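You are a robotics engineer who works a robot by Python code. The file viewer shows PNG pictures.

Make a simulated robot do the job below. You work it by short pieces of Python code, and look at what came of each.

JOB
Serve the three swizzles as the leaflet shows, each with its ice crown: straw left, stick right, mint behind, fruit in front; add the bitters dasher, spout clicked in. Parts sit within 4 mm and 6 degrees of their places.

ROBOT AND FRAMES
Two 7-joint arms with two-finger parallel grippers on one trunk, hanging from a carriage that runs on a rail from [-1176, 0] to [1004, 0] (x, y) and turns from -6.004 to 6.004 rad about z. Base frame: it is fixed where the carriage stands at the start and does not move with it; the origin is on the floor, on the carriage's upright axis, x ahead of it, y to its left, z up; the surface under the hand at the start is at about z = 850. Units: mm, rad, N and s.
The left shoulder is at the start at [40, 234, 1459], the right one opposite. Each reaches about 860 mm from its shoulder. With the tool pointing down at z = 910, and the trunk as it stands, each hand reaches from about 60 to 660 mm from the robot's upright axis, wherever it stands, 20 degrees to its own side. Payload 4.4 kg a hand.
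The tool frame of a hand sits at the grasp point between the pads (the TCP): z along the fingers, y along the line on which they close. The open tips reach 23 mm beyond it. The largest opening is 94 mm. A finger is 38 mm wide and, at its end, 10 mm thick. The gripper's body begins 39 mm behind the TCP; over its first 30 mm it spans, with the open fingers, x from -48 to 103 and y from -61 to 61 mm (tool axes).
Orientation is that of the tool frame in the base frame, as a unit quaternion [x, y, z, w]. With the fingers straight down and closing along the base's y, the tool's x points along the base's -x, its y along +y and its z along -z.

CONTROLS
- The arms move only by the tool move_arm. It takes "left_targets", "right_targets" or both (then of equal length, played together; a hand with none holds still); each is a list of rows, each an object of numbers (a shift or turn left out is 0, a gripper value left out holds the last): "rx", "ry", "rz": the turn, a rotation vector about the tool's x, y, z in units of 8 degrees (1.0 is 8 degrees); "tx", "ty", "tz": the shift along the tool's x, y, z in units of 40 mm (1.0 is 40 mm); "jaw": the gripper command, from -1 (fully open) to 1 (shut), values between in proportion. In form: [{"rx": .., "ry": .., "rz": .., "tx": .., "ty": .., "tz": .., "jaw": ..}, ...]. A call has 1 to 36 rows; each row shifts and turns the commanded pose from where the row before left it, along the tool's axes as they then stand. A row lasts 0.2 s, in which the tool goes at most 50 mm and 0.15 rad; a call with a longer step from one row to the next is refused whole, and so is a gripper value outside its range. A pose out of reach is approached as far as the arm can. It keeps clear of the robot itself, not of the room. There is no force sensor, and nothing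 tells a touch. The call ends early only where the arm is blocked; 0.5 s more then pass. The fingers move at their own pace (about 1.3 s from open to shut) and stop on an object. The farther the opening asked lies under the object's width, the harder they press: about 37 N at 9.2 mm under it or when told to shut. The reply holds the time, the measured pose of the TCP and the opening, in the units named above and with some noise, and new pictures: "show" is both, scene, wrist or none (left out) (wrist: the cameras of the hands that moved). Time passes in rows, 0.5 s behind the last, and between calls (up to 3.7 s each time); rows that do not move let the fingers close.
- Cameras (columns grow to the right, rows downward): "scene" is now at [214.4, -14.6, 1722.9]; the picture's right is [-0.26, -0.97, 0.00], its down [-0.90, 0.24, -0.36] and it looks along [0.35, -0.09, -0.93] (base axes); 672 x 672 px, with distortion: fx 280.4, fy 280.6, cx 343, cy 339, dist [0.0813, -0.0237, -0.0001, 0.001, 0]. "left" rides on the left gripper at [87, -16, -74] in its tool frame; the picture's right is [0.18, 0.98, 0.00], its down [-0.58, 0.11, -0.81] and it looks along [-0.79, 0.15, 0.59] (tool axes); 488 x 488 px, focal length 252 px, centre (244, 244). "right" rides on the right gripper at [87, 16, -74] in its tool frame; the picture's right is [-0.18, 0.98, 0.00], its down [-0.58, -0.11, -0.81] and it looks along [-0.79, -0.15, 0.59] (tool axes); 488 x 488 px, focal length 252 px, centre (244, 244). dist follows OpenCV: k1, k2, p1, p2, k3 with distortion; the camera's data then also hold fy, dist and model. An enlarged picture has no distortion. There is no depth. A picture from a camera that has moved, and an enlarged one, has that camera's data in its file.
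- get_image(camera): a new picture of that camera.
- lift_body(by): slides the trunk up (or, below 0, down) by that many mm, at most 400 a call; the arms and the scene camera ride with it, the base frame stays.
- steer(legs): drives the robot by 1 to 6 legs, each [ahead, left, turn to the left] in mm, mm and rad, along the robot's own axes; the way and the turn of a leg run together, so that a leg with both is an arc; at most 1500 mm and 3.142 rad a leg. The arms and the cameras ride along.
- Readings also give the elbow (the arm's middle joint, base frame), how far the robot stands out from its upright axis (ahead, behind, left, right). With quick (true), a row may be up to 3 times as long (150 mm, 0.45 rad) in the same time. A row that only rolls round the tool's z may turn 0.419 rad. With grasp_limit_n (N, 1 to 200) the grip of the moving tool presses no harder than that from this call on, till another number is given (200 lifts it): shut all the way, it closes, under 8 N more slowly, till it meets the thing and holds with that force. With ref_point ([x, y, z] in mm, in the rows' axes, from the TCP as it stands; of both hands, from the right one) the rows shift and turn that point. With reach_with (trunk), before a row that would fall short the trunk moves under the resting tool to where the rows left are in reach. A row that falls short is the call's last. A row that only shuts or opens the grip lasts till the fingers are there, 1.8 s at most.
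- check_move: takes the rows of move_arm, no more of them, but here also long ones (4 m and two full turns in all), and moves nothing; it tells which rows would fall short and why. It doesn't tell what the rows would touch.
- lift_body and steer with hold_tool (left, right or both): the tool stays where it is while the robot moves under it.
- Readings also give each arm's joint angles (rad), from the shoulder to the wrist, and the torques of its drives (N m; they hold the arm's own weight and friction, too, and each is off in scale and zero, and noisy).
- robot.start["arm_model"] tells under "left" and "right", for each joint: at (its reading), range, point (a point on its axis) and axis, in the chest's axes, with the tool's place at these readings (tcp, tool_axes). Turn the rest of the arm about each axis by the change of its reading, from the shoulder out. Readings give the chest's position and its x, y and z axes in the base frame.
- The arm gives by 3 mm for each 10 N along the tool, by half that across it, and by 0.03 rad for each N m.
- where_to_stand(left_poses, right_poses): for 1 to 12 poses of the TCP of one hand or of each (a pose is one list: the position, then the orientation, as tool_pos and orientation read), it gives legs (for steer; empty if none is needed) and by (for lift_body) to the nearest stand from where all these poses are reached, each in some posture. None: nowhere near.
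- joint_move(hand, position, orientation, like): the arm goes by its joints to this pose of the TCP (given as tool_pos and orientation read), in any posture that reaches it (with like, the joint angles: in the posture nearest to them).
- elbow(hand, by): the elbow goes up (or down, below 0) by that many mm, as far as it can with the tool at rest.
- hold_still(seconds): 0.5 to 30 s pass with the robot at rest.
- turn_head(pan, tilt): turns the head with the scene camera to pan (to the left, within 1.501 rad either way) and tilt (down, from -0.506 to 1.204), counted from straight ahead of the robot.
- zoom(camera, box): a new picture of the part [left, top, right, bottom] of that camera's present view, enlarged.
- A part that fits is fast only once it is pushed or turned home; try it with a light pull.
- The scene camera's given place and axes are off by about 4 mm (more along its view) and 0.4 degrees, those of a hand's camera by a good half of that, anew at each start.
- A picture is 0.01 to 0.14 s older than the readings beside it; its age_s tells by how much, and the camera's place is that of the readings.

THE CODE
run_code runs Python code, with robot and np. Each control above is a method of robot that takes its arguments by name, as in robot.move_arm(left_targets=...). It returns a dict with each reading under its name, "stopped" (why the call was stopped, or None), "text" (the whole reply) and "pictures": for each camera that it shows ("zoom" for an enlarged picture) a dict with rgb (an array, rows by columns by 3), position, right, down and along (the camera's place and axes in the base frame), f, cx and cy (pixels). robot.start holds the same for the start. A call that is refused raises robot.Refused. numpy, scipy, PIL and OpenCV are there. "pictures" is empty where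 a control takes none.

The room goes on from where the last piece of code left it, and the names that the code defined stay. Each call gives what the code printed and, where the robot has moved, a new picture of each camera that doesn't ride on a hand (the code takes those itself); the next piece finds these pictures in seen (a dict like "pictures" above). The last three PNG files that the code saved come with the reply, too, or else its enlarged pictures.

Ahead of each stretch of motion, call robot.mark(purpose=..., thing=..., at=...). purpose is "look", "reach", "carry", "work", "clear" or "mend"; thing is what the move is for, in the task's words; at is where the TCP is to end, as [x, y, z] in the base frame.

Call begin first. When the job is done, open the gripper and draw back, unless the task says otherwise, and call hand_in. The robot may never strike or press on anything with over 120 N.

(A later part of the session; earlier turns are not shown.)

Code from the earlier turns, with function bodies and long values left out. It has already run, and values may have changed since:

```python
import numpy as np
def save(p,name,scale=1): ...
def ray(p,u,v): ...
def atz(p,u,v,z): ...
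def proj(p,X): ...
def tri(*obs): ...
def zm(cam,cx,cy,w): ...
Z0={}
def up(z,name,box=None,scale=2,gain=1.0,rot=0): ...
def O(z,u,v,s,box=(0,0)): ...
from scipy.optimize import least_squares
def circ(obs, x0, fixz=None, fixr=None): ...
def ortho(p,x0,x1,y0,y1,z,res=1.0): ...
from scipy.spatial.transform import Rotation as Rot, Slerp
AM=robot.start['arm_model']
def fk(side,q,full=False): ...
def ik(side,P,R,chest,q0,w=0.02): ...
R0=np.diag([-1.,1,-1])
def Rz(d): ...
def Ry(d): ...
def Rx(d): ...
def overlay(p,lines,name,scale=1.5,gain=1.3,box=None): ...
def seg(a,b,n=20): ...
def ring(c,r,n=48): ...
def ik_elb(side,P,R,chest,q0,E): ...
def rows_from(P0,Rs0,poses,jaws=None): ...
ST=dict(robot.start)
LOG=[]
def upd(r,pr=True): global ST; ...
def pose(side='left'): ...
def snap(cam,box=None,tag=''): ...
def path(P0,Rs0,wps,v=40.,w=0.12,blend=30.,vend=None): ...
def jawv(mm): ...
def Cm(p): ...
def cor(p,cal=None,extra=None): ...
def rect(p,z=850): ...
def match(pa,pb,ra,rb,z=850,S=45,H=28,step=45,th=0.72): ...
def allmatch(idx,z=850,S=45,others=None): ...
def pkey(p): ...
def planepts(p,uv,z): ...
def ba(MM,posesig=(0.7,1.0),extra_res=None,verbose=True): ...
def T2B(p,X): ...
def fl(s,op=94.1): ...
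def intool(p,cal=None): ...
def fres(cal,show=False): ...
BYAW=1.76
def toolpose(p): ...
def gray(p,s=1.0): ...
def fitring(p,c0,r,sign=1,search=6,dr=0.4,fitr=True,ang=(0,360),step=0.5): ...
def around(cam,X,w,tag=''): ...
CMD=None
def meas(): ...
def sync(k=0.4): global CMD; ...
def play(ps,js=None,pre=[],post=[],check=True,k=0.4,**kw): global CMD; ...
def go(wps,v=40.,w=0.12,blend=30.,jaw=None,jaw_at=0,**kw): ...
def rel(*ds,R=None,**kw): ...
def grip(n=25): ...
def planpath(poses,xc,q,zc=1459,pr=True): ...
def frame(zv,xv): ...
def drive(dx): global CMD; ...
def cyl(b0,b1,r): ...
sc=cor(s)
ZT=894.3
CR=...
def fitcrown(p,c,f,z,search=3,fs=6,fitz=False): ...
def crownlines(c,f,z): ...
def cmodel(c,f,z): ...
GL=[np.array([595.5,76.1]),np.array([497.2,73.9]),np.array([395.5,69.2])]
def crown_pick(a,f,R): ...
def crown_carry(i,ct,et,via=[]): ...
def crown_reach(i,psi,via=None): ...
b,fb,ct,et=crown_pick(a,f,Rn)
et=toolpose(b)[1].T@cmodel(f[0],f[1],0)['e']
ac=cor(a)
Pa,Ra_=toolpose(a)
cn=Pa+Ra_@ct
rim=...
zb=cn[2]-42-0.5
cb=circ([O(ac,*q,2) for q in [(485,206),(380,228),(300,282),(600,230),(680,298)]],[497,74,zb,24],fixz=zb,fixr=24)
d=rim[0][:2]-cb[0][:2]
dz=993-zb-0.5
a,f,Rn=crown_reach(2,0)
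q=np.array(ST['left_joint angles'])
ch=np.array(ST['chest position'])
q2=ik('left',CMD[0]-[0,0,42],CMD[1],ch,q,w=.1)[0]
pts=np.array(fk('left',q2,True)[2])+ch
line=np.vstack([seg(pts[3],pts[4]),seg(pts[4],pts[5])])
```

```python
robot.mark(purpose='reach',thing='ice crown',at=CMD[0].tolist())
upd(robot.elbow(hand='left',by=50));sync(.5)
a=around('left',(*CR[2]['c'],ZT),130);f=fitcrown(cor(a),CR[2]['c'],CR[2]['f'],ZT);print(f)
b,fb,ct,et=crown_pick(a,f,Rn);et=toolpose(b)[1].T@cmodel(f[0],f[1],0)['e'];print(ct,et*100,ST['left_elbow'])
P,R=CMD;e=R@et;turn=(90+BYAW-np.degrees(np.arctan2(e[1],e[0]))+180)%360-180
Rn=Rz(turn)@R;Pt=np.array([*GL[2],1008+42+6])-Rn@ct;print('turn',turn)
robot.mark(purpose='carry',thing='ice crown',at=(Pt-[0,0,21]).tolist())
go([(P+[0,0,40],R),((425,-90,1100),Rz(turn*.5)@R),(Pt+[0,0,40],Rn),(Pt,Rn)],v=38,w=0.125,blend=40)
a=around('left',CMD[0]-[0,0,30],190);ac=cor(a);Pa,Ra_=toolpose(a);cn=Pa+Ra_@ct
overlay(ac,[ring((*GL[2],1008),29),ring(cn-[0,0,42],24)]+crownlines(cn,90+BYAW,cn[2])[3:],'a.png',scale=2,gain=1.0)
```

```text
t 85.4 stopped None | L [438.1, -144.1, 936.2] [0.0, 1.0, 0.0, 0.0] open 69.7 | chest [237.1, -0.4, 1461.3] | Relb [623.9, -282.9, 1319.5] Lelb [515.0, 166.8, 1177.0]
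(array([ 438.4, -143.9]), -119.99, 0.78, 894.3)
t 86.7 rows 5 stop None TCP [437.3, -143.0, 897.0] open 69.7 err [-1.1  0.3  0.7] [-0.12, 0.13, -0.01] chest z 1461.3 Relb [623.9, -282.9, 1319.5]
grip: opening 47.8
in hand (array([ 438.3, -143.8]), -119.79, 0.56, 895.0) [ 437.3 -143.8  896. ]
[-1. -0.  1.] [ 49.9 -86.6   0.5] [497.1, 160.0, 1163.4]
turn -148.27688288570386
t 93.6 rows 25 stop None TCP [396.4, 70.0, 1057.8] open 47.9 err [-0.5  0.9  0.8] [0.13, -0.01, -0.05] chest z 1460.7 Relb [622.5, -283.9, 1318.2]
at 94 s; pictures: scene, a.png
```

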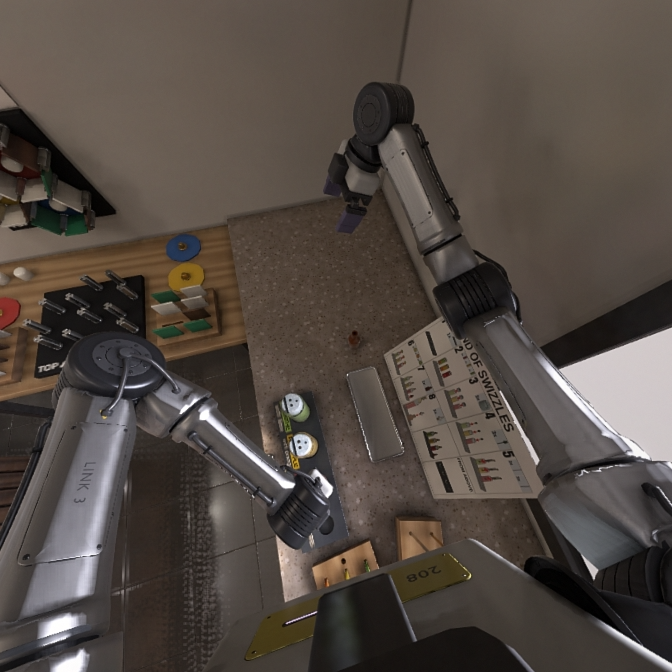

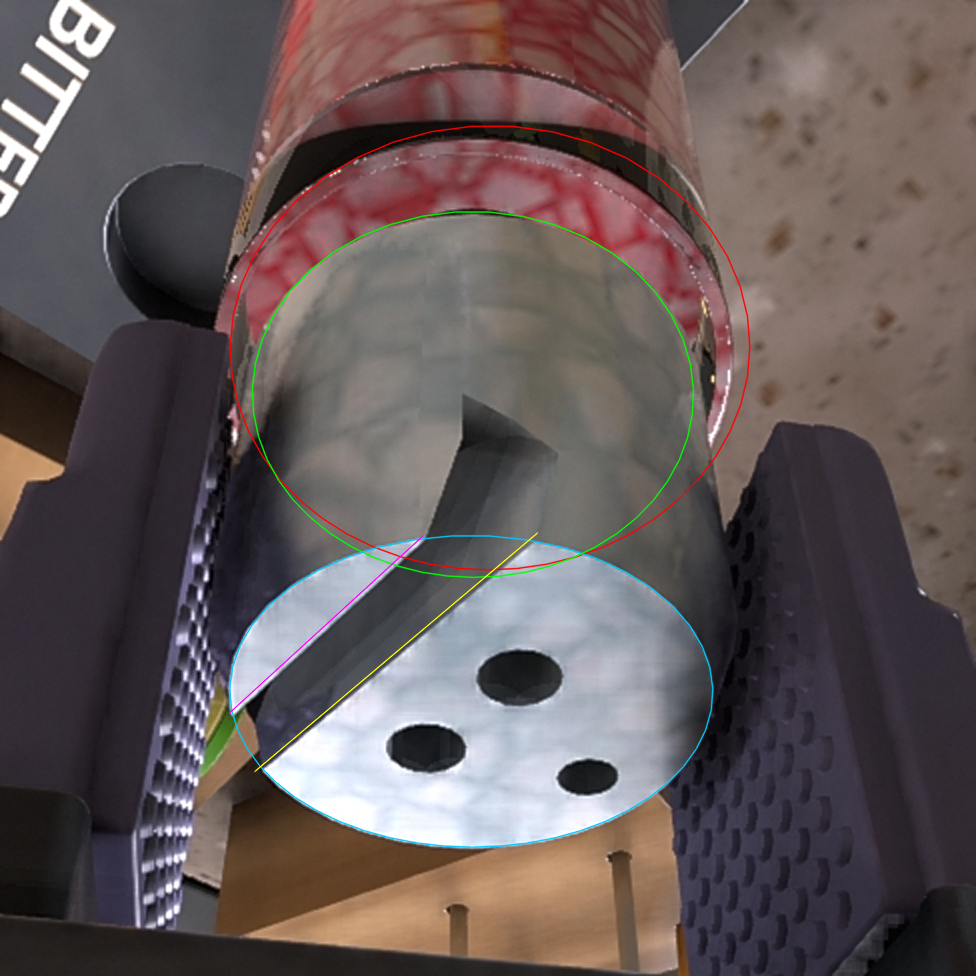

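```python
rim=circ([O(ac,*q,2) for q in [(475,138),(340,170),(240,262),(215,325),(620,178),(712,272),(733,360),(712,445)]],[395,69,1008,29],fixz=1008,fixr=29)
zb=cn[2]-42
cb=circ([O(ac,*q,2) for q in [(478,214),(380,233),(290,290),(590,243),(665,310)]],[395,69,zb,24],fixz=zb,fixr=24);print(rim,cb,cn)
d=rim[0][:2]-cb[0][:2];dz=993-zb-0.5;print(d,dz)
rel((d[0],d[1],-3),(d[0],d[1],dz),v=6,blend=2)
robot.mark(purpose='clear',thing='ice crown',at=(CMD[0]+[-40,0,70]).tolist())
upd(robot.move_arm(left_targets=[{'jaw':jawv(70)}]),False)
P,R=CMD
go([(P+[0,0,50],R),(P+[-45,0,65],R)],v=25,blend=20)
Ma=snap('left',None,'Ma');save(Ma,'a.png',2)
Sg=around('scene',(496,73,1000),112);sc=cor(Sg)
for g_ in GL: print(fitcrown(sc,g_,91.76,1035,search=2))
up(Sg,'b.png',scale=1.4,gain=1.1)
```

```text
(array([ 393.4,   69.7, 1008. ,   29. ]), 0.33) (array([ 394.1,   70.6, 1014.7,   24. ]), 0.23) [ 394.4   70.7 1056.7]
[-0.7 -0.9] -22.222949881236218
t 95.1 rows 6 stop None TCP [394.7, 68.2, 1037.3] open 47.9 err [-1.2 -0.6  2.4] [0.06, 0.06, -0.05] chest z 1461.3 Relb [623.9, -280.3, 1319.5]
CHECK left hand would fall short: row 5, 6 (row 5: joint 4 at its end (1 is at the shoulder); short by 15.0 mm and 0.0 rad; the last pose is in reach with the trunk moved by 50.0 mm; with reach_with the robot looks for a place from which the rows are in reach)
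Traceback (most recent call last):
  File "code50", line 10, in <module>
    go([(P+[0,0,50],R),(P+[-45,0,65],R)],v=25,blend=20)
    ~~^^^^^^^^^^^^^^^^^^^^^^^^^^^^^^^^^^^^^^^^^^^^^^^^^
  File "code27", line 27, in go
    return play(ps,js,**kw)
  File "code27", line 18, in play
    if 'every row is in reach' not in c['text']: print('CHECK',c['text']);raise RuntimeError('reach')
                                                                          ^^^^^^^^^^^^^^^^^^^^^^^^^^^
RuntimeError: reach
at 96 s; pictures: scene
```

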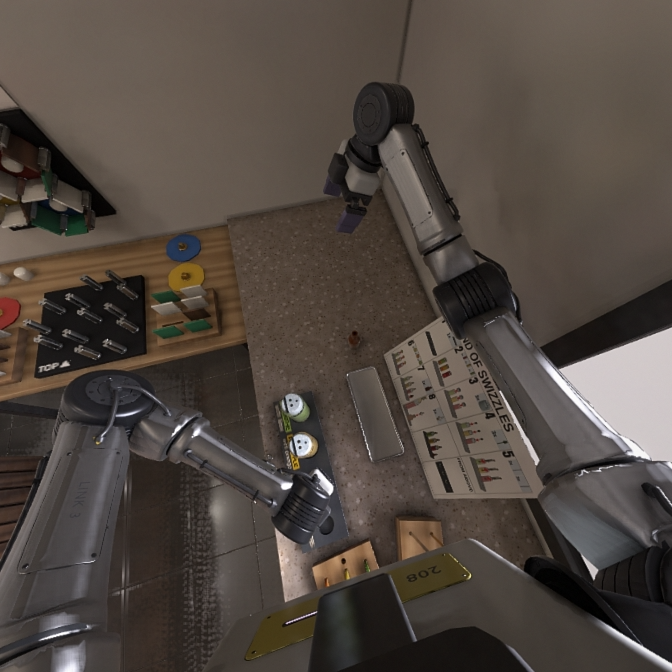

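```python
P,R=CMD
robot.mark(purpose='clear',thing='ice crown',at=(P+[30,0,70]).tolist())
go([(P+[0,0,45],R),(P+[30,0,70],R)],v=25,blend=20)
Ma=snap('left',None,'Ma');save(Ma,'a.png',2)
Sg=around('scene',(496,73,1000),112);sc=cor(Sg)
for g_ in GL: print(fitcrown(sc,g_,91.76,1035,search=2))
up(Sg,'b.png',scale=1.4,gain=1.1)
```

```text
t 97.6 rows 6 stop None TCP [424.4, 68.4, 1105.6] open 69.8 err [-0.4 -0.1 -0.3] [0.02, 0.04, -0.0] chest z 1461.2 Relb [623.9, -280.3, 1319.5]
(array([595.1,  75.1]), 92.29, 0.85, 1035)
(array([497.3,  74.1]), 91.48, 0.93, 1035)
(array([393.8,  69.1]), 102.45, 0.15, 1035)
at 98 s; pictures: scene, a.png, b.png
```

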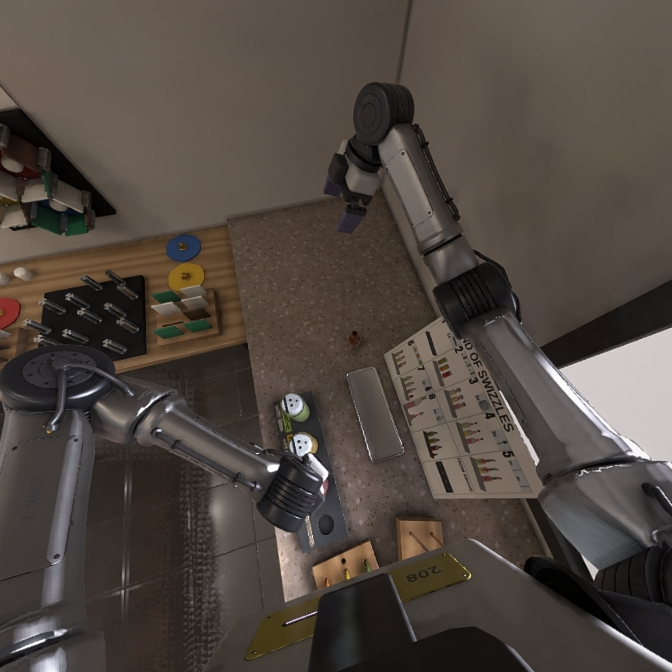

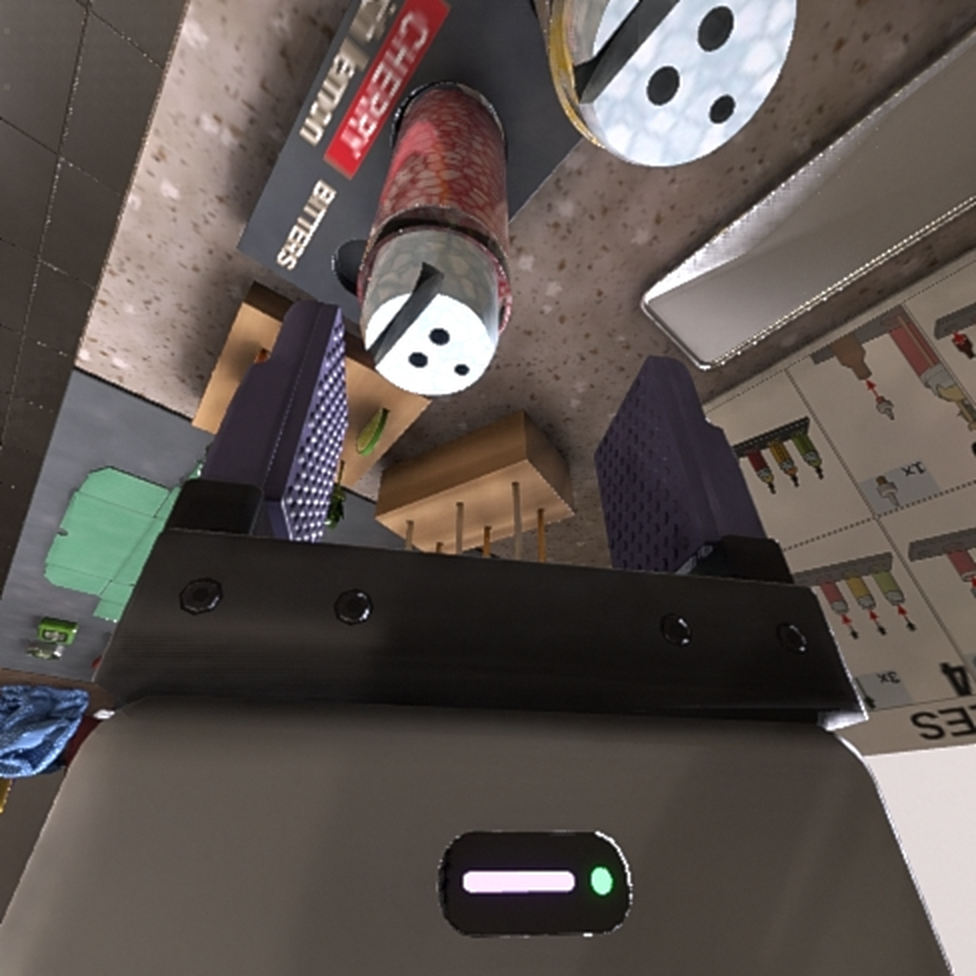

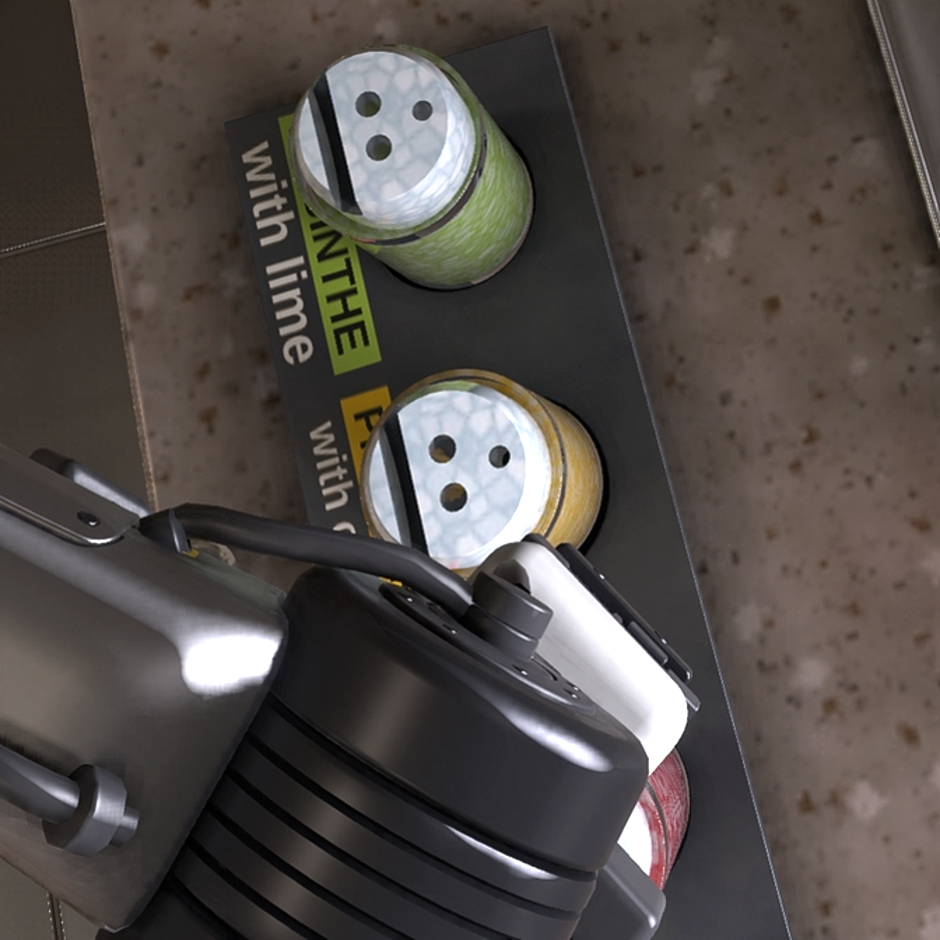

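```python
Mb=snap('left',(150,180,300,330),'Mb');up(Mb,'a.png',scale=2,gain=1.5)
Mc=snap('left',(160,120,270,230),'Mc');print('crown3',fitcrown(cor(Mc),GL[2],91.76,1035,search=3,fitz=True))
Md=snap('left',(270,0,410,140),'Md');print('crown2',fitcrown(cor(Md),GL[1],91.76,1035,search=3,fitz=True))
Se=snap('scene',(305,490,455,640),'Se');up(Se,'b.png',scale=1.5,gain=1.2)
```

```text
crown3 (array([393.9,  68.8]), 92.01, 1.0, 1035.3)
crown2 (array([496.6,  73.6]), 91.47, 1.0, 1035.6)
at 98 s; pictures: a.png, b.png
```

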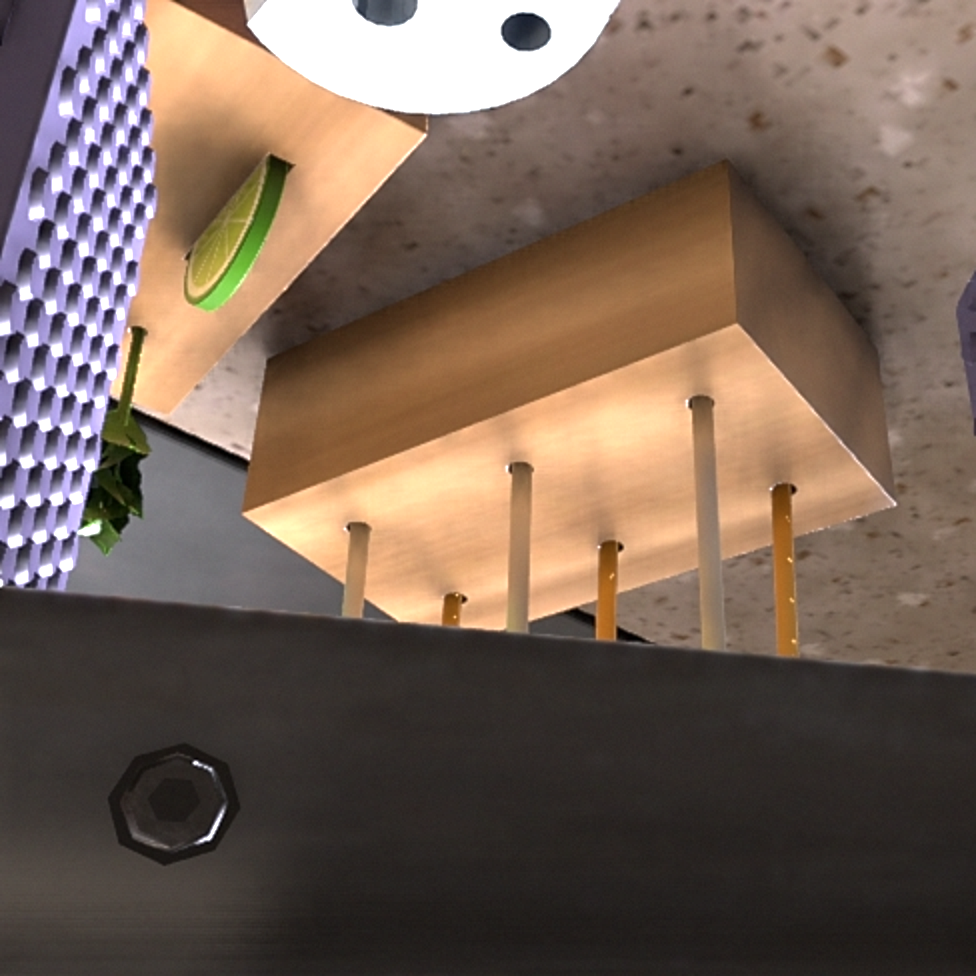

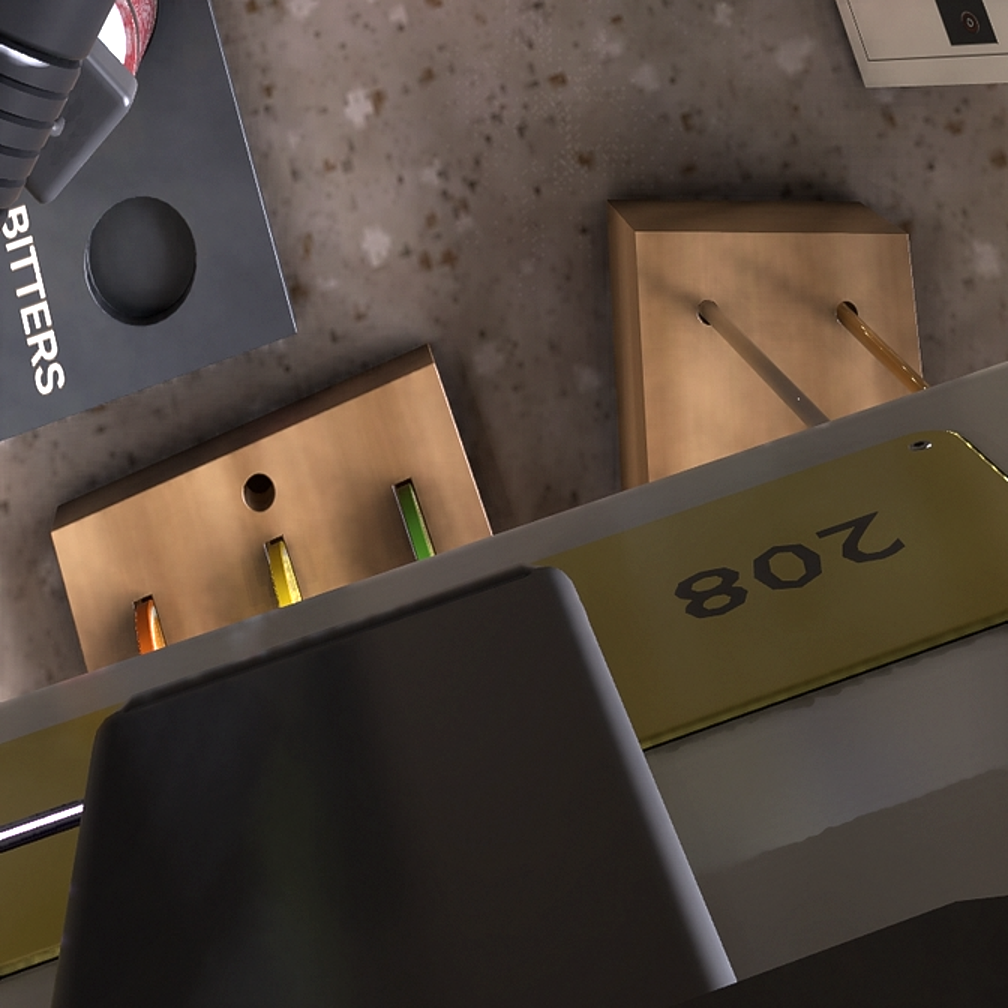

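```python
mb=cor(Mb);rk=cor(Z0['rack']);fr=cor(Z0['fruit']);se=cor(Se)
SH=[tri(O(rk,*a_,1.5),O(mb,*b_,2)) for a_,b_ in [((319,208),(699,401)),((329,471),(518,467)),((340,751),(357,526))]]
KH=[tri(O(rk,*a_,1.5),O(mb,*b_,2)) for a_,b_ in [((524,210),(782,488)),((540,473),(610,546)),((558,753),(454,598))]]
print(SH);print(KH)
print('rack corner',tri(O(rk,217,102,1.5),O(mb,737,323,2),O(se,636,231,1.5)),tri(O(rk,238,871,1.5),O(mb,244,514,2)))
print('fruit corner',tri(O(fr,688,72,1.5),O(mb,427,131,2),O(se,435,362,1.5)),tri(O(fr,904,700,1.5),O(mb,168,416,2)))
def onvert(p,u,v,xy):
    o,d=ray(p,u,v);t=((np.array(xy)-o[:2])@d[:2])/(d[:2]@d[:2]);X=o+t*d;return X
for h_,q_ in zip(SH,[(446,150),(464,479),(483,832)]): print('straw top',onvert(*O(rk,*q_,1.5),h_[0][:2]))
for h_,q_ in zip(KH,[(707,163),(736,509),(767,883)]): print('stick top',onvert(*O(rk,*q_,1.5),h_[0][:2]))
print('mint top',tri(O(fr,767,626,1.5),O(mb,106,553,2)))
print('lime top',tri(O(fr,668,332,1.5),O(mb,240,272,2)))
ZF=890
for n,qs in dict(orange=[(235,387),(263,375),(298,600),(327,589)],lemon=[(429,307),(457,297),(495,522),(523,511)],lime=[(619,232),(647,222),(689,442),(718,432)]).items():
    X=np.array([atz(*O(fr,*q_,1.5),ZF) for q_ in qs]);print(n,X.mean(0),np.linalg.norm(X[0]-X[2]),np.linalg.norm(X[0]-X[1]),np.degrees(np.arctan2(*(X[0]+X[1]-X[2]-X[3])[1::-1])))
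```

```text
[(array([ 242.2, -129.2,  909. ]), [0.0, 0.0]), (array([ 184.6, -112.8,  909.1]), [0.2, 0.2]), (array([126.9, -96.6, 908.9]), [0.1, 0.1])]
[(array([ 228.4, -177.6,  908.9]), [0.2, 0.2]), (array([ 170.9, -161.2,  909.3]), [0.2, 0.2]), (array([ 113. , -145. ,  909.3]), [0.2, 0.2])]
rack corner (array([ 273. , -112.5,  909.5]), [0.2, 0.1, 0.3]) (array([110. , -66.7, 909.4]), [0.4, 0.4])
fruit corner (array([245.8, -30.7, 875.5]), [0.4, 0.1, 0.5]) (array([ 97.3, -42.9, 877.6]), [0.0, 0.0])
straw top [ 240.5 -129.5 1096.7]
straw top [ 185.  -112.9 1102.9]
straw top [ 128.7  -98.5 1094.5]
stick top [ 225.1 -177.7 1093. ]
stick top [ 166.8 -159.7 1099.3]
stick top [ 109.6 -142.  1105.4]
mint top (array([130.2, -17.3, 952.8]), [1.7, 1.7])
lime top (array([190.4, -11.9, 897.5]), [1.7, 1.7])
orange [181.4  87.5 890. ] 48.69327209372061 7.102858163988904 5.183202687526975
lemon [185.5  38.6 890. ] 49.779356023896256 7.089885207987628 4.4746393572925705
lime [189.6 -10.3 890. ] 49.503641927174755 7.205061154409539 4.753989163858634
at 98 s; pictures: none, as the robot has not moved
```

```python
def margin(P,R,xc,zc):
    best=None
    for q0_ in ([.6,.4,-1.5,1.8,.7,-1.6,1.],[1.2,.6,-1.8,1.8,1.2,-1.6,1.]):
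        q,e,er=ik('left',np.array(P,float),R,np.array([xc,0,zc]),np.array(q0_),w=.05)
        lo,hi=np.array(AM['left']['range']).T
        m=(round(e+er*100),round(float(q[3]),2),round(float(q[5]),2))
        if best is None or m[0]<best[0]: best=m
    return best
TT={'mint':(122,81,950),'mintup':(122,81,1030),'stick':(113,-145,1100),'stickup':(113,-145,1170),'g1hi':(602,76,1290),'g1lo':(602,76,1075),'g3hi':(388,69,1300)}
for xc in (-70,-40,-10):
    for zc in (1459,1510,1560):
        print(xc,zc,{k:margin(v,R0,xc,zc) for k,v in TT.items()})
qs=Rot.from_matrix(R0).as_quat().tolist()
print(robot.where_to_stand(left_poses=[list(v)+qs for v in TT.values()])['text'])
```

```text
-70 1459 {'mint': (0, 2.09, -1.57), 'mintup': (0, 2.31, -1.79), 'stick': (0, 1.93, -1.99), 'stickup': (0, 2.03, -1.99), 'g1hi': (0, 0.95, -1.81), 'g1lo': (0, 0.59, -1.41), 'g3hi': (0, 1.94, -1.99)}
-70 1510 {'mint': (0, 1.93, -1.43), 'mintup': (0, 2.17, -1.65), 'stick': (0, 1.84, -1.94), 'stickup': (0, 1.96, -1.99), 'g1hi': (0, 0.93, -1.73), 'g1lo': (3, 0.18, -1.21), 'g3hi': (0, 1.93, -1.99)}
-70 1560 {'mint': (0, 1.75, -1.3), 'mintup': (0, 2.02, -1.51), 'stick': (0, 1.73, -1.8), 'stickup': (0, 1.88, -1.99), 'g1hi': (0, 0.88, -1.65), 'g1lo': (20, 0.18, -1.03), 'g3hi': (0, 1.9, -1.91)}
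-40 1459 {'mint': (0, 2.12, -1.58), 'mintup': (0, 2.35, -1.81), 'stick': (0, 1.97, -1.99), 'stickup': (0, 2.06, -1.99), 'g1hi': (0, 1.15, -1.86), 'g1lo': (0, 0.88, -1.48), 'g3hi': (0, 2.04, -1.99)}
-40 1510 {'mint': (0, 1.96, -1.44), 'mintup': (0, 2.21, -1.66), 'stick': (0, 1.87, -1.96), 'stickup': (0, 2.0, -1.99), 'g1hi': (0, 1.13, -1.78), 'g1lo': (0, 0.7, -1.36), 'g3hi': (0, 2.03, -1.99)}
-40 1560 {'mint': (0, 1.79, -1.31), 'mintup': (0, 2.06, -1.53), 'stick': (0, 1.76, -1.82), 'stickup': (0, 1.91, -1.99), 'g1hi': (0, 1.09, -1.7), 'g1lo': (0, 0.32, -1.18), 'g3hi': (0, 2.0, -1.94)}
-10 1459 {'mint': (0, 2.15, -1.6), 'mintup': (0, 2.38, -1.83), 'stick': (0, 1.99, -1.99), 'stickup': (0, 2.09, -1.99), 'g1hi': (0, 1.31, -1.91), 'g1lo': (0, 1.08, -1.52), 'g3hi': (0, 2.14, -1.99)}
-10 1510 {'mint': (0, 1.99, -1.45), 'mintup': (0, 2.24, -1.68), 'stick': (0, 1.9, -1.98), 'stickup': (0, 2.02, -1.99), 'g1hi': (0, 1.3, -1.83), 'g1lo': (0, 0.94, -1.41), 'g3hi': (0, 2.13, -1.99)}
-10 1560 {'mint': (0, 1.81, -1.32), 'mintup': (0, 2.08, -1.54), 'stick': (0, 1.78, -1.84), 'stickup': (0, 1.94, -1.99), 'g1hi': (0, 1.26, -1.74), 'g1lo': (0, 0.74, -1.29), 'g3hi': (0, 2.09, -1.97)}
legs: [[-74.1, 0.2, 0.0], [0.0, 0.0, 0.262]]
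by: 100.0
at 98 s; pictures: scene
```

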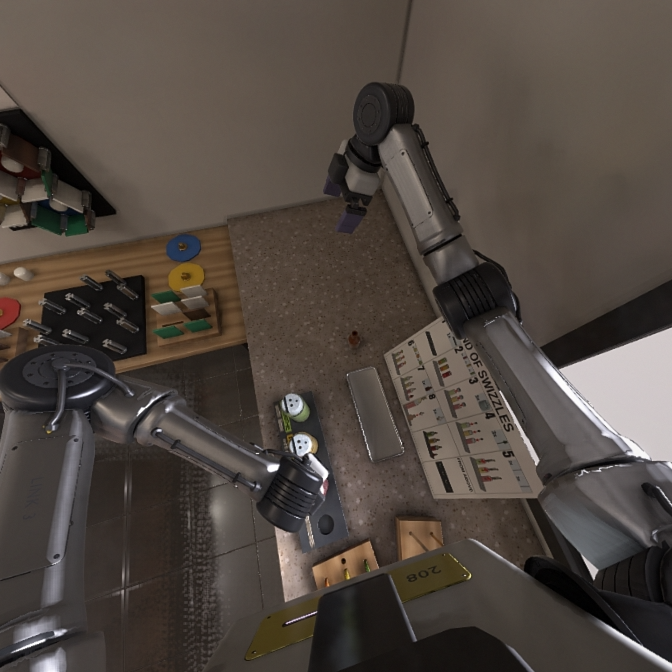

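```python
robot.mark(purpose='reach',thing='mint',at=[176,68,1106])
drive(-248)
Na=snap('left',None,'Na');save(Na,'a.png',2)
Nb=snap('left',(150,30,350,230),'Nb');up(Nb,'b.png',scale=2,gain=1.2)
```

```text
t 99.7 stopped None | L [178.9, 68.9, 1106.2] [0.962, 0.274, 0.0, -0.002] open 69.8 | chest [-9.8, -0.6, 1460.3] | Relb [375.3, -282.3, 1318.0] Lelb [375.3, 316.2, 1345.0]
xc [-9.8, -0.6, 1460.3] [741.0, 94.0, 399.0, 356.0]
at 100 s; pictures: scene, a.png, b.png
```

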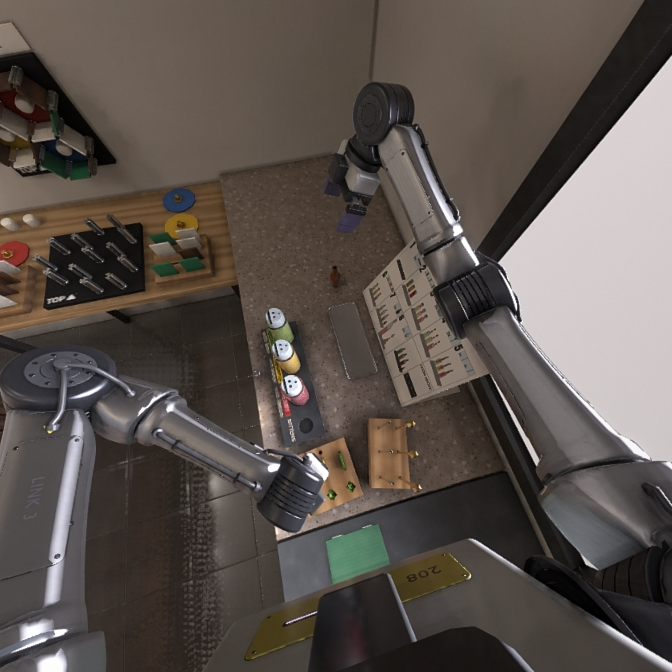

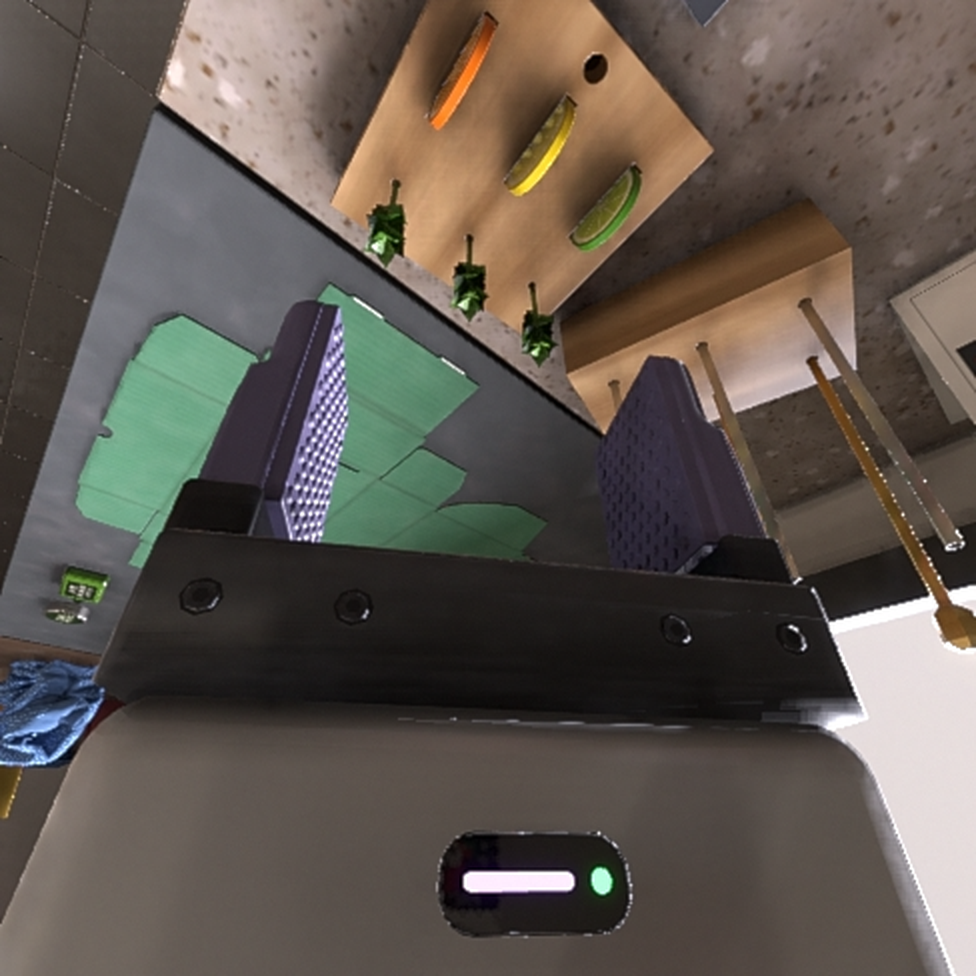

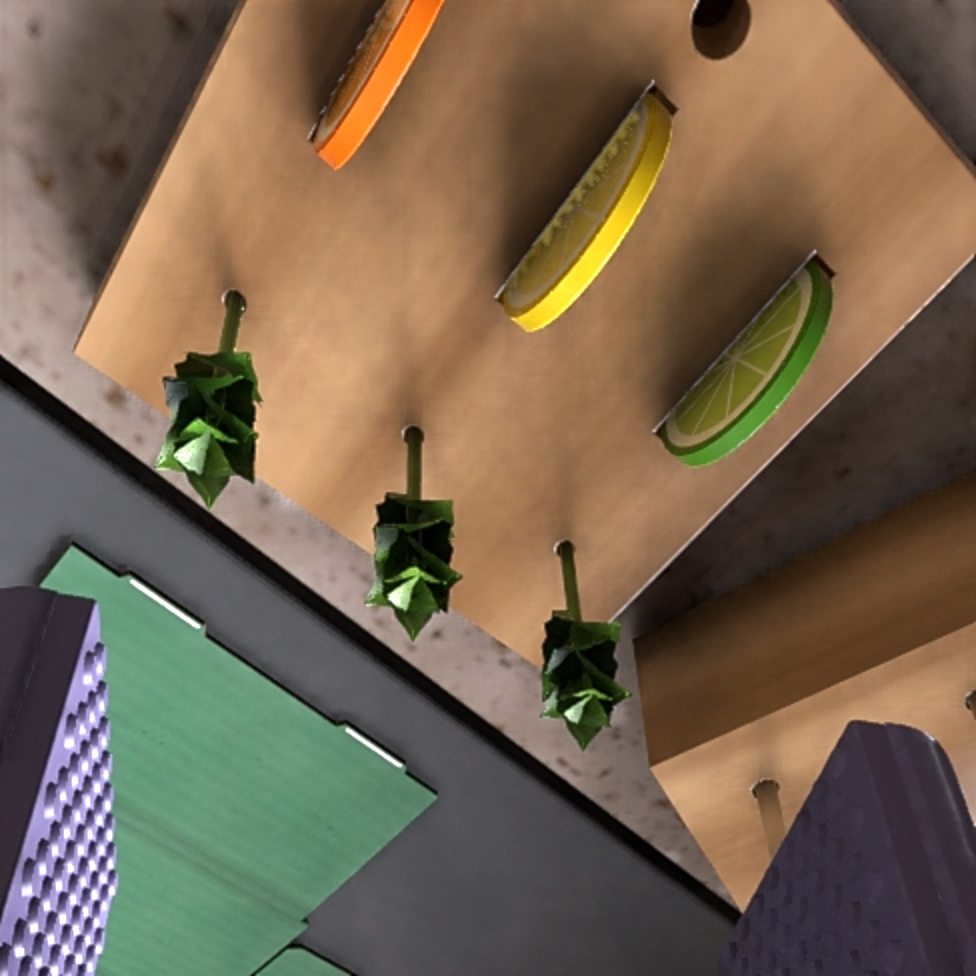

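```python
Nc=snap('left',(205,108,287,190),'Nc');Nd=snap('left',(248,45,330,127),'Nd');Ne=snap('left',(388,230,488,330),'Ne');Nf=snap('left',(380,130,480,230),'Nf')
up(Nc,'a.png',scale=2,gain=1.6);up(Nd,'b.png',scale=2,gain=1.3);up(Ne,'c.png',scale=1.6,gain=1.2)
nb=cor(Nb);na=cor(Na)
print('corners',tri(O(fr,688,72,1.5),O(na,713,151,2),O(mb,427,131,2)),tri(O(fr,303,954,1.5),O(nb,74,351,2)))
print('spout hole',tri(O(fr,424,241,1.5),O(na,595,68,2),O(se,259,492,1.5)))
print('lemon slot',tri(O(fr,429,307,1.5),O(nb,653,80,2)),tri(O(fr,457,297,1.5),O(nb,677,110,2)),tri(O(fr,495,522,1.5),O(nb,495,297,2)))
print('straw top',tri(O(rk,446,150,1.5),O(na,953,543,2)))
```

```text
corners (array([245.2, -31.1, 874.9]), [0.4, 0.5, 0.0]) (array([ 84.5, 105.9, 877.3]), [0.5, 0.5])
spout hole (array([224.6,  43.1, 874.7]), [0.4, 0.4, 0.4])
lemon slot (array([209.6,  45.2, 875.4]), [0.4, 0.4]) (array([209.8,  38. , 876.3]), [0.5, 0.5]) (array([159.2,  41.2, 876.6]), [0.4, 0.4])
straw top (array([ 240.9, -133.9, 1072.8]), [0.5, 0.5])
at 100 s; pictures: a.png, b.png, c.png
```

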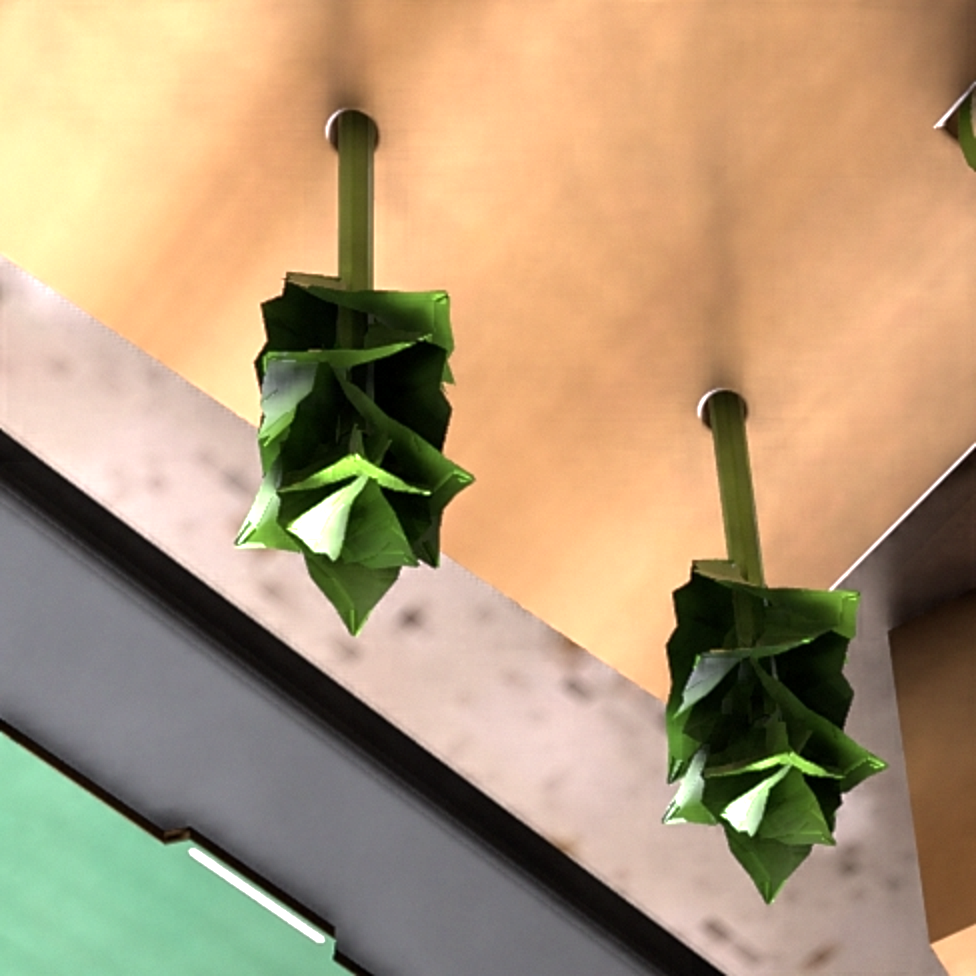

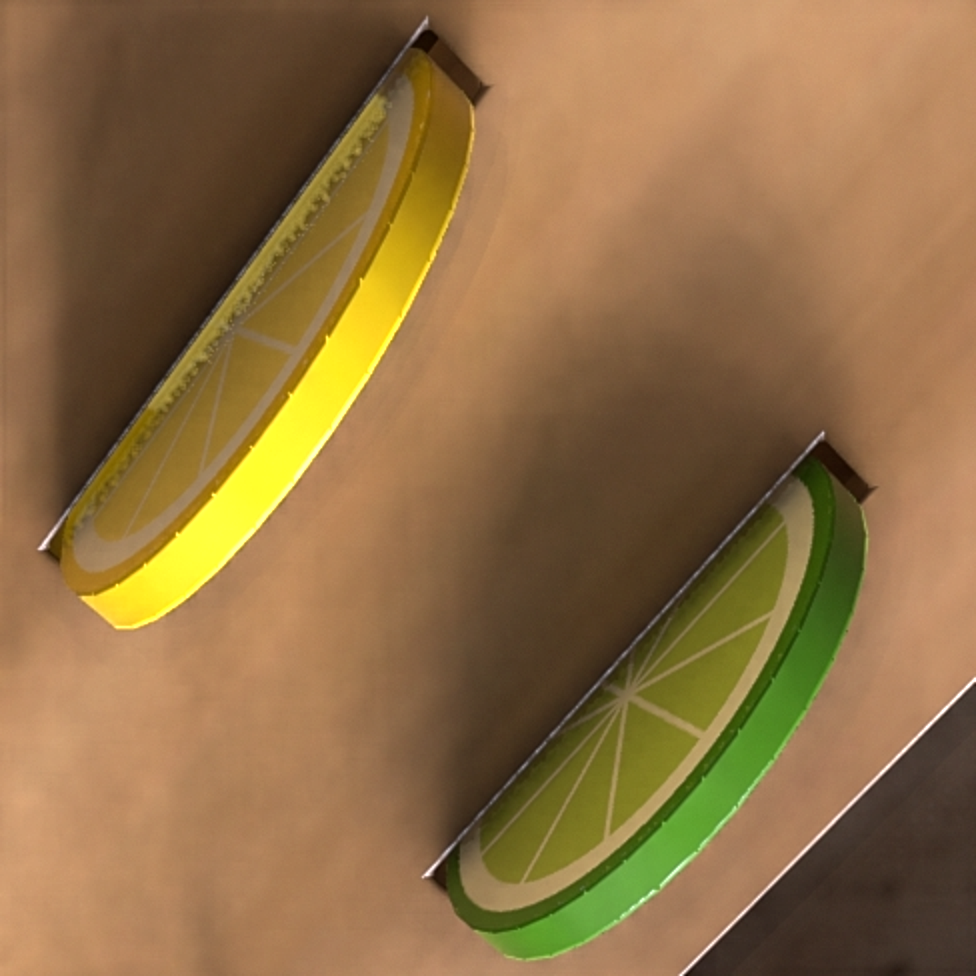

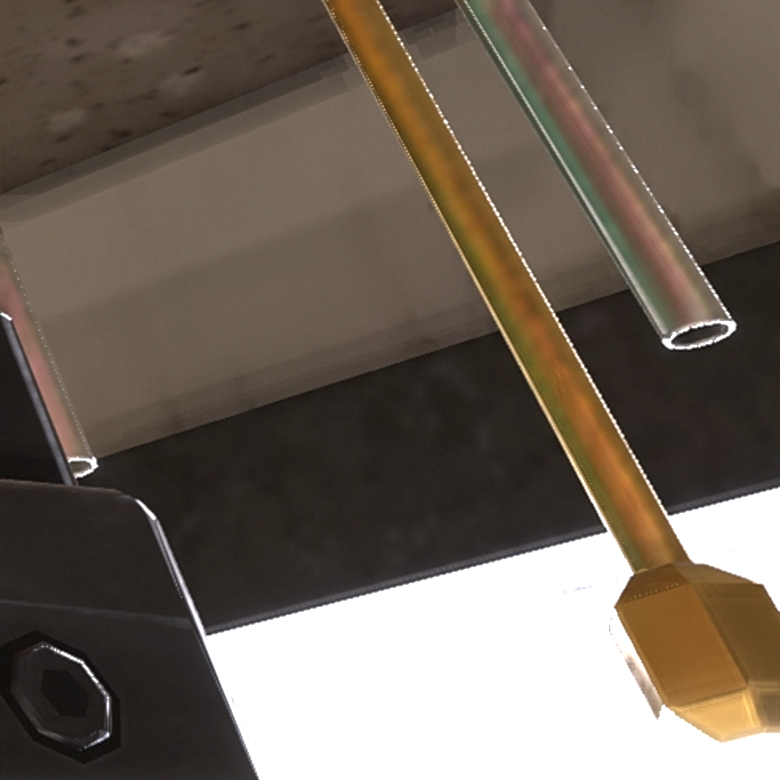

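```python
ZF=875.6
nc=cor(Nc);nd=cor(Nd);ne=cor(Ne)
MH=[atz(*O(nb,*q_,2),ZF) for q_ in [(234,302),(413,434),(565,549)]];print('mint holes',MH)
print(atz(*O(nc,352,131,2),ZF),atz(*O(nc,722,409,2),ZF),'hole dia',np.linalg.norm(atz(*O(nc,325,131,2),ZF)-atz(*O(nc,379,131,2),ZF)),'stem',np.linalg.norm(atz(*O(nc,338,131,2),ZF)-atz(*O(nc,373,131,2),ZF)))
for n,q_ in dict(headlow=(355,290),apex=(364,477),tip=(355,637)).items(): print(n,onvert(*O(nc,*q_,2),MH[1][:2]))
print('apex',tri(O(fr,553,695,1.5),O(nc,364,477,2)),tri(O(fr,762,605,1.5),O(nc,790,764,2)))
# lime
sl=[atz(*O(nd,*q_,2),ZF) for q_ in [(823,433),(877,488),(423,878)]];print(sl,np.linalg.norm(sl[0]-sl[2]),np.linalg.norm(sl[0]-sl[1]))
ew=(sl[0]-sl[2])/np.linalg.norm(sl[0]-sl[2]);nw=np.array([-ew[1],ew[0],0])
def onplane(p,u,v,X0,n):
    o,d=ray(p,u,v);return o+d*((X0-o)@n)/(d@n)
X0=sl[0]-nw*1.2
print('centre',onplane(*O(nd,627,692,2),X0,nw))
pts=np.array([onplane(*O(nd,*q_,2),X0,nw) for q_ in [(820,465),(835,520),(810,620),(740,735),(640,850),(545,920),(485,932),(447,885)]])
uv=np.stack([(pts-X0)@ew,pts[:,2]],1);s_=least_squares(lambda x:np.linalg.norm(uv-x[:2],axis=1)-x[2],[-25,878,24]);print(s_.x,s_.fun)
print('straw top',tri(O(rk,446,150,1.5),O(ne,699,333,1.6)),tri(O(rk,464,479,1.5),O(ne,72,466,1.6)))
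print('knob',tri(O(rk,707,163,1.5),O(ne,760,728,1.6)),tri(O(rk,652,178,1.5),O(ne,665,567,1.6)))
X=tri(O(rk,446,150,1.5),O(ne,699,333,1.6))[0];print('straw dia',np.linalg.norm(atz(*O(ne,662,340,1.6),X[2])-atz(*O(ne,736,326,1.6),X[2])))
```

```text
mint holes [array([117.7,  84.4, 875.6]), array([122.2,  34.5, 875.6]), array([126.2, -15.9, 875.6])]
[122.1  34.3 875.6] [126.2 -15.8 875.6] hole dia 5.499803086517807 stem 3.564673211562064
headlow [122.9  33.6 905.8]
apex [123.8  32.5 936.7]
tip [123.7  32.7 960.3]
apex (array([126.9,  33.6, 941.2]), [1.0, 1.0]) (array([131.9, -15.5, 942.6]), [0.8, 0.8])
[array([213.3,  -5. , 875.6]), array([214. , -12.5, 875.6]), array([162.3,  -9.3, 875.6])] 51.21998670579422 7.544103691612519
centre [188.1  -8.3 879.3]
[-25.2 881.1  24. ] [-0.2 -0.2  0.5  0.  -0.1 -0.1 -0.2  0.3]
straw top (array([ 240.9, -133.6, 1074.3]), [0.3, 0.3]) (array([ 183.3, -117.4, 1074.2]), [0.1, 0.1])
knob (array([ 225.2, -175.2, 1102.7]), [0.2, 0.2]) (array([ 225.5, -168.4, 1085.5]), [0.1, 0.1])
straw dia 6.323430646418897
at 100 s; pictures: none, as the robot has not moved
```

```python
RM=Rz(-86)@R0
robot.mark(purpose='reach',thing='mint',at=[*MH[0][:2],928])
go([((*MH[0][:2],1020),RM),((*MH[0][:2],985),RM)],v=30,w=0.125,blend=15,jaw=46)
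print(ST['left_joint angles'],ST['left_elbow'])
a=around('left',(*MH[0][:2],915),120);ac=cor(a);print(toolpose(a)[0],CMD[0])
overlay(ac,[ring(MH[0],2.8),seg(MH[0],MH[0]+[0,0,70])],'a.png',scale=2,gain=1.2)
```

```text
t 102.6 rows 12 stop None TCP [117.2, 84.5, 984.3] open 45.8 err [-0.9 -0.4 -0.3] [0.17, 0.07, -0.03] chest z 1460.7 Relb [375.3, -282.3, 1318.0]
[0.784, 0.44, -2.128, 2.257, 0.459, -1.492, 0.588] [265.0, 370.4, 1202.3]
[116.3  83.5 985. ] [117.3  84.2 984.9]
at 103 s; pictures: scene, a.png
```

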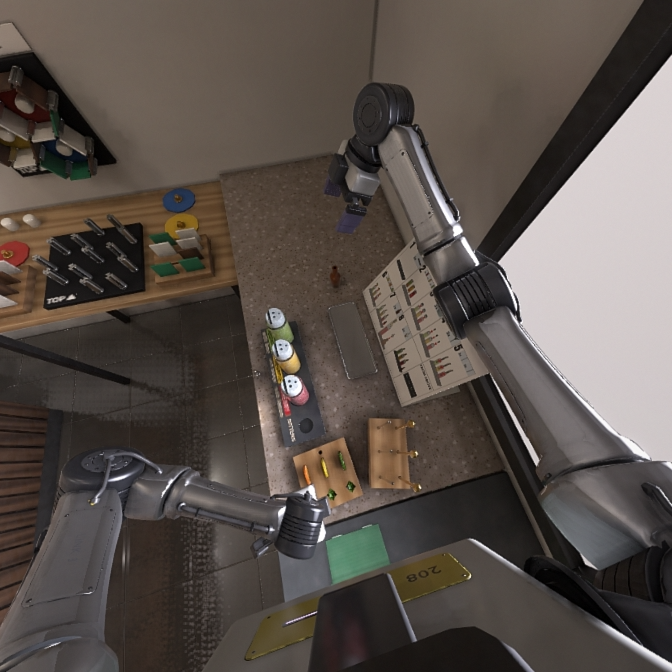

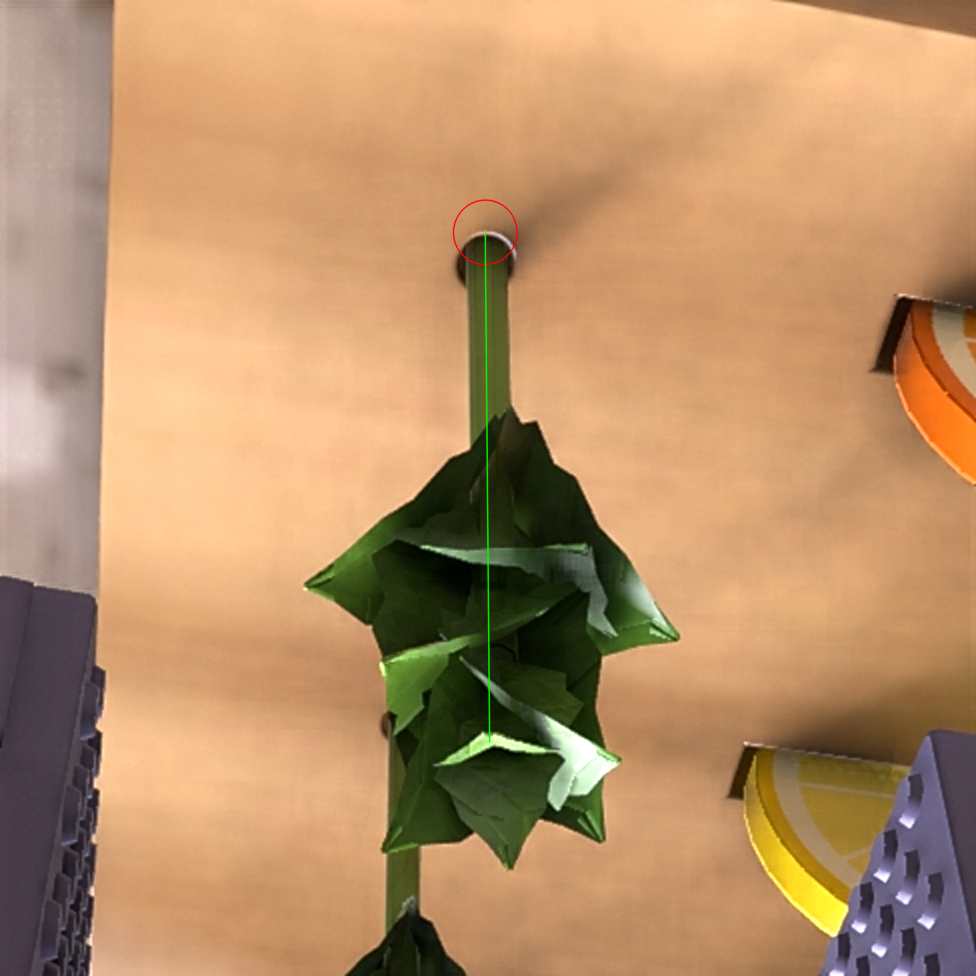

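```python
Pa,Ra_=toolpose(a);H=atz(*O(ac,486,262,2),ZF);print(H,H-Pa, tri(O(ac,486,262,2),O(nb,234,302,2)))
d=np.array([H[0]-Pa[0],H[1]-Pa[1],928-CMD[0][2]])
rel((d[0],d[1],-15),d,v=20,blend=8)
grip(10)
b=around('left',CMD[0]-[0,0,20],170);up(b,'a.png',scale=1.6,gain=1.4)
```

```text
[118.4  81.9 875.6] [   2.2   -1.6 -109.4] (array([118.4,  84.2, 878.6]), [0.8, 0.8])
t 104.1 rows 5 stop None TCP [120.6, 82.5, 927.8] open 45.8 err [ 0.  -0.1  0.1] [0.2, -0.03, -0.06] chest z 1460.6 Relb [375.3, -282.3, 1318.0]
grip: opening 22.1
at 106 s; pictures: scene, a.png
```

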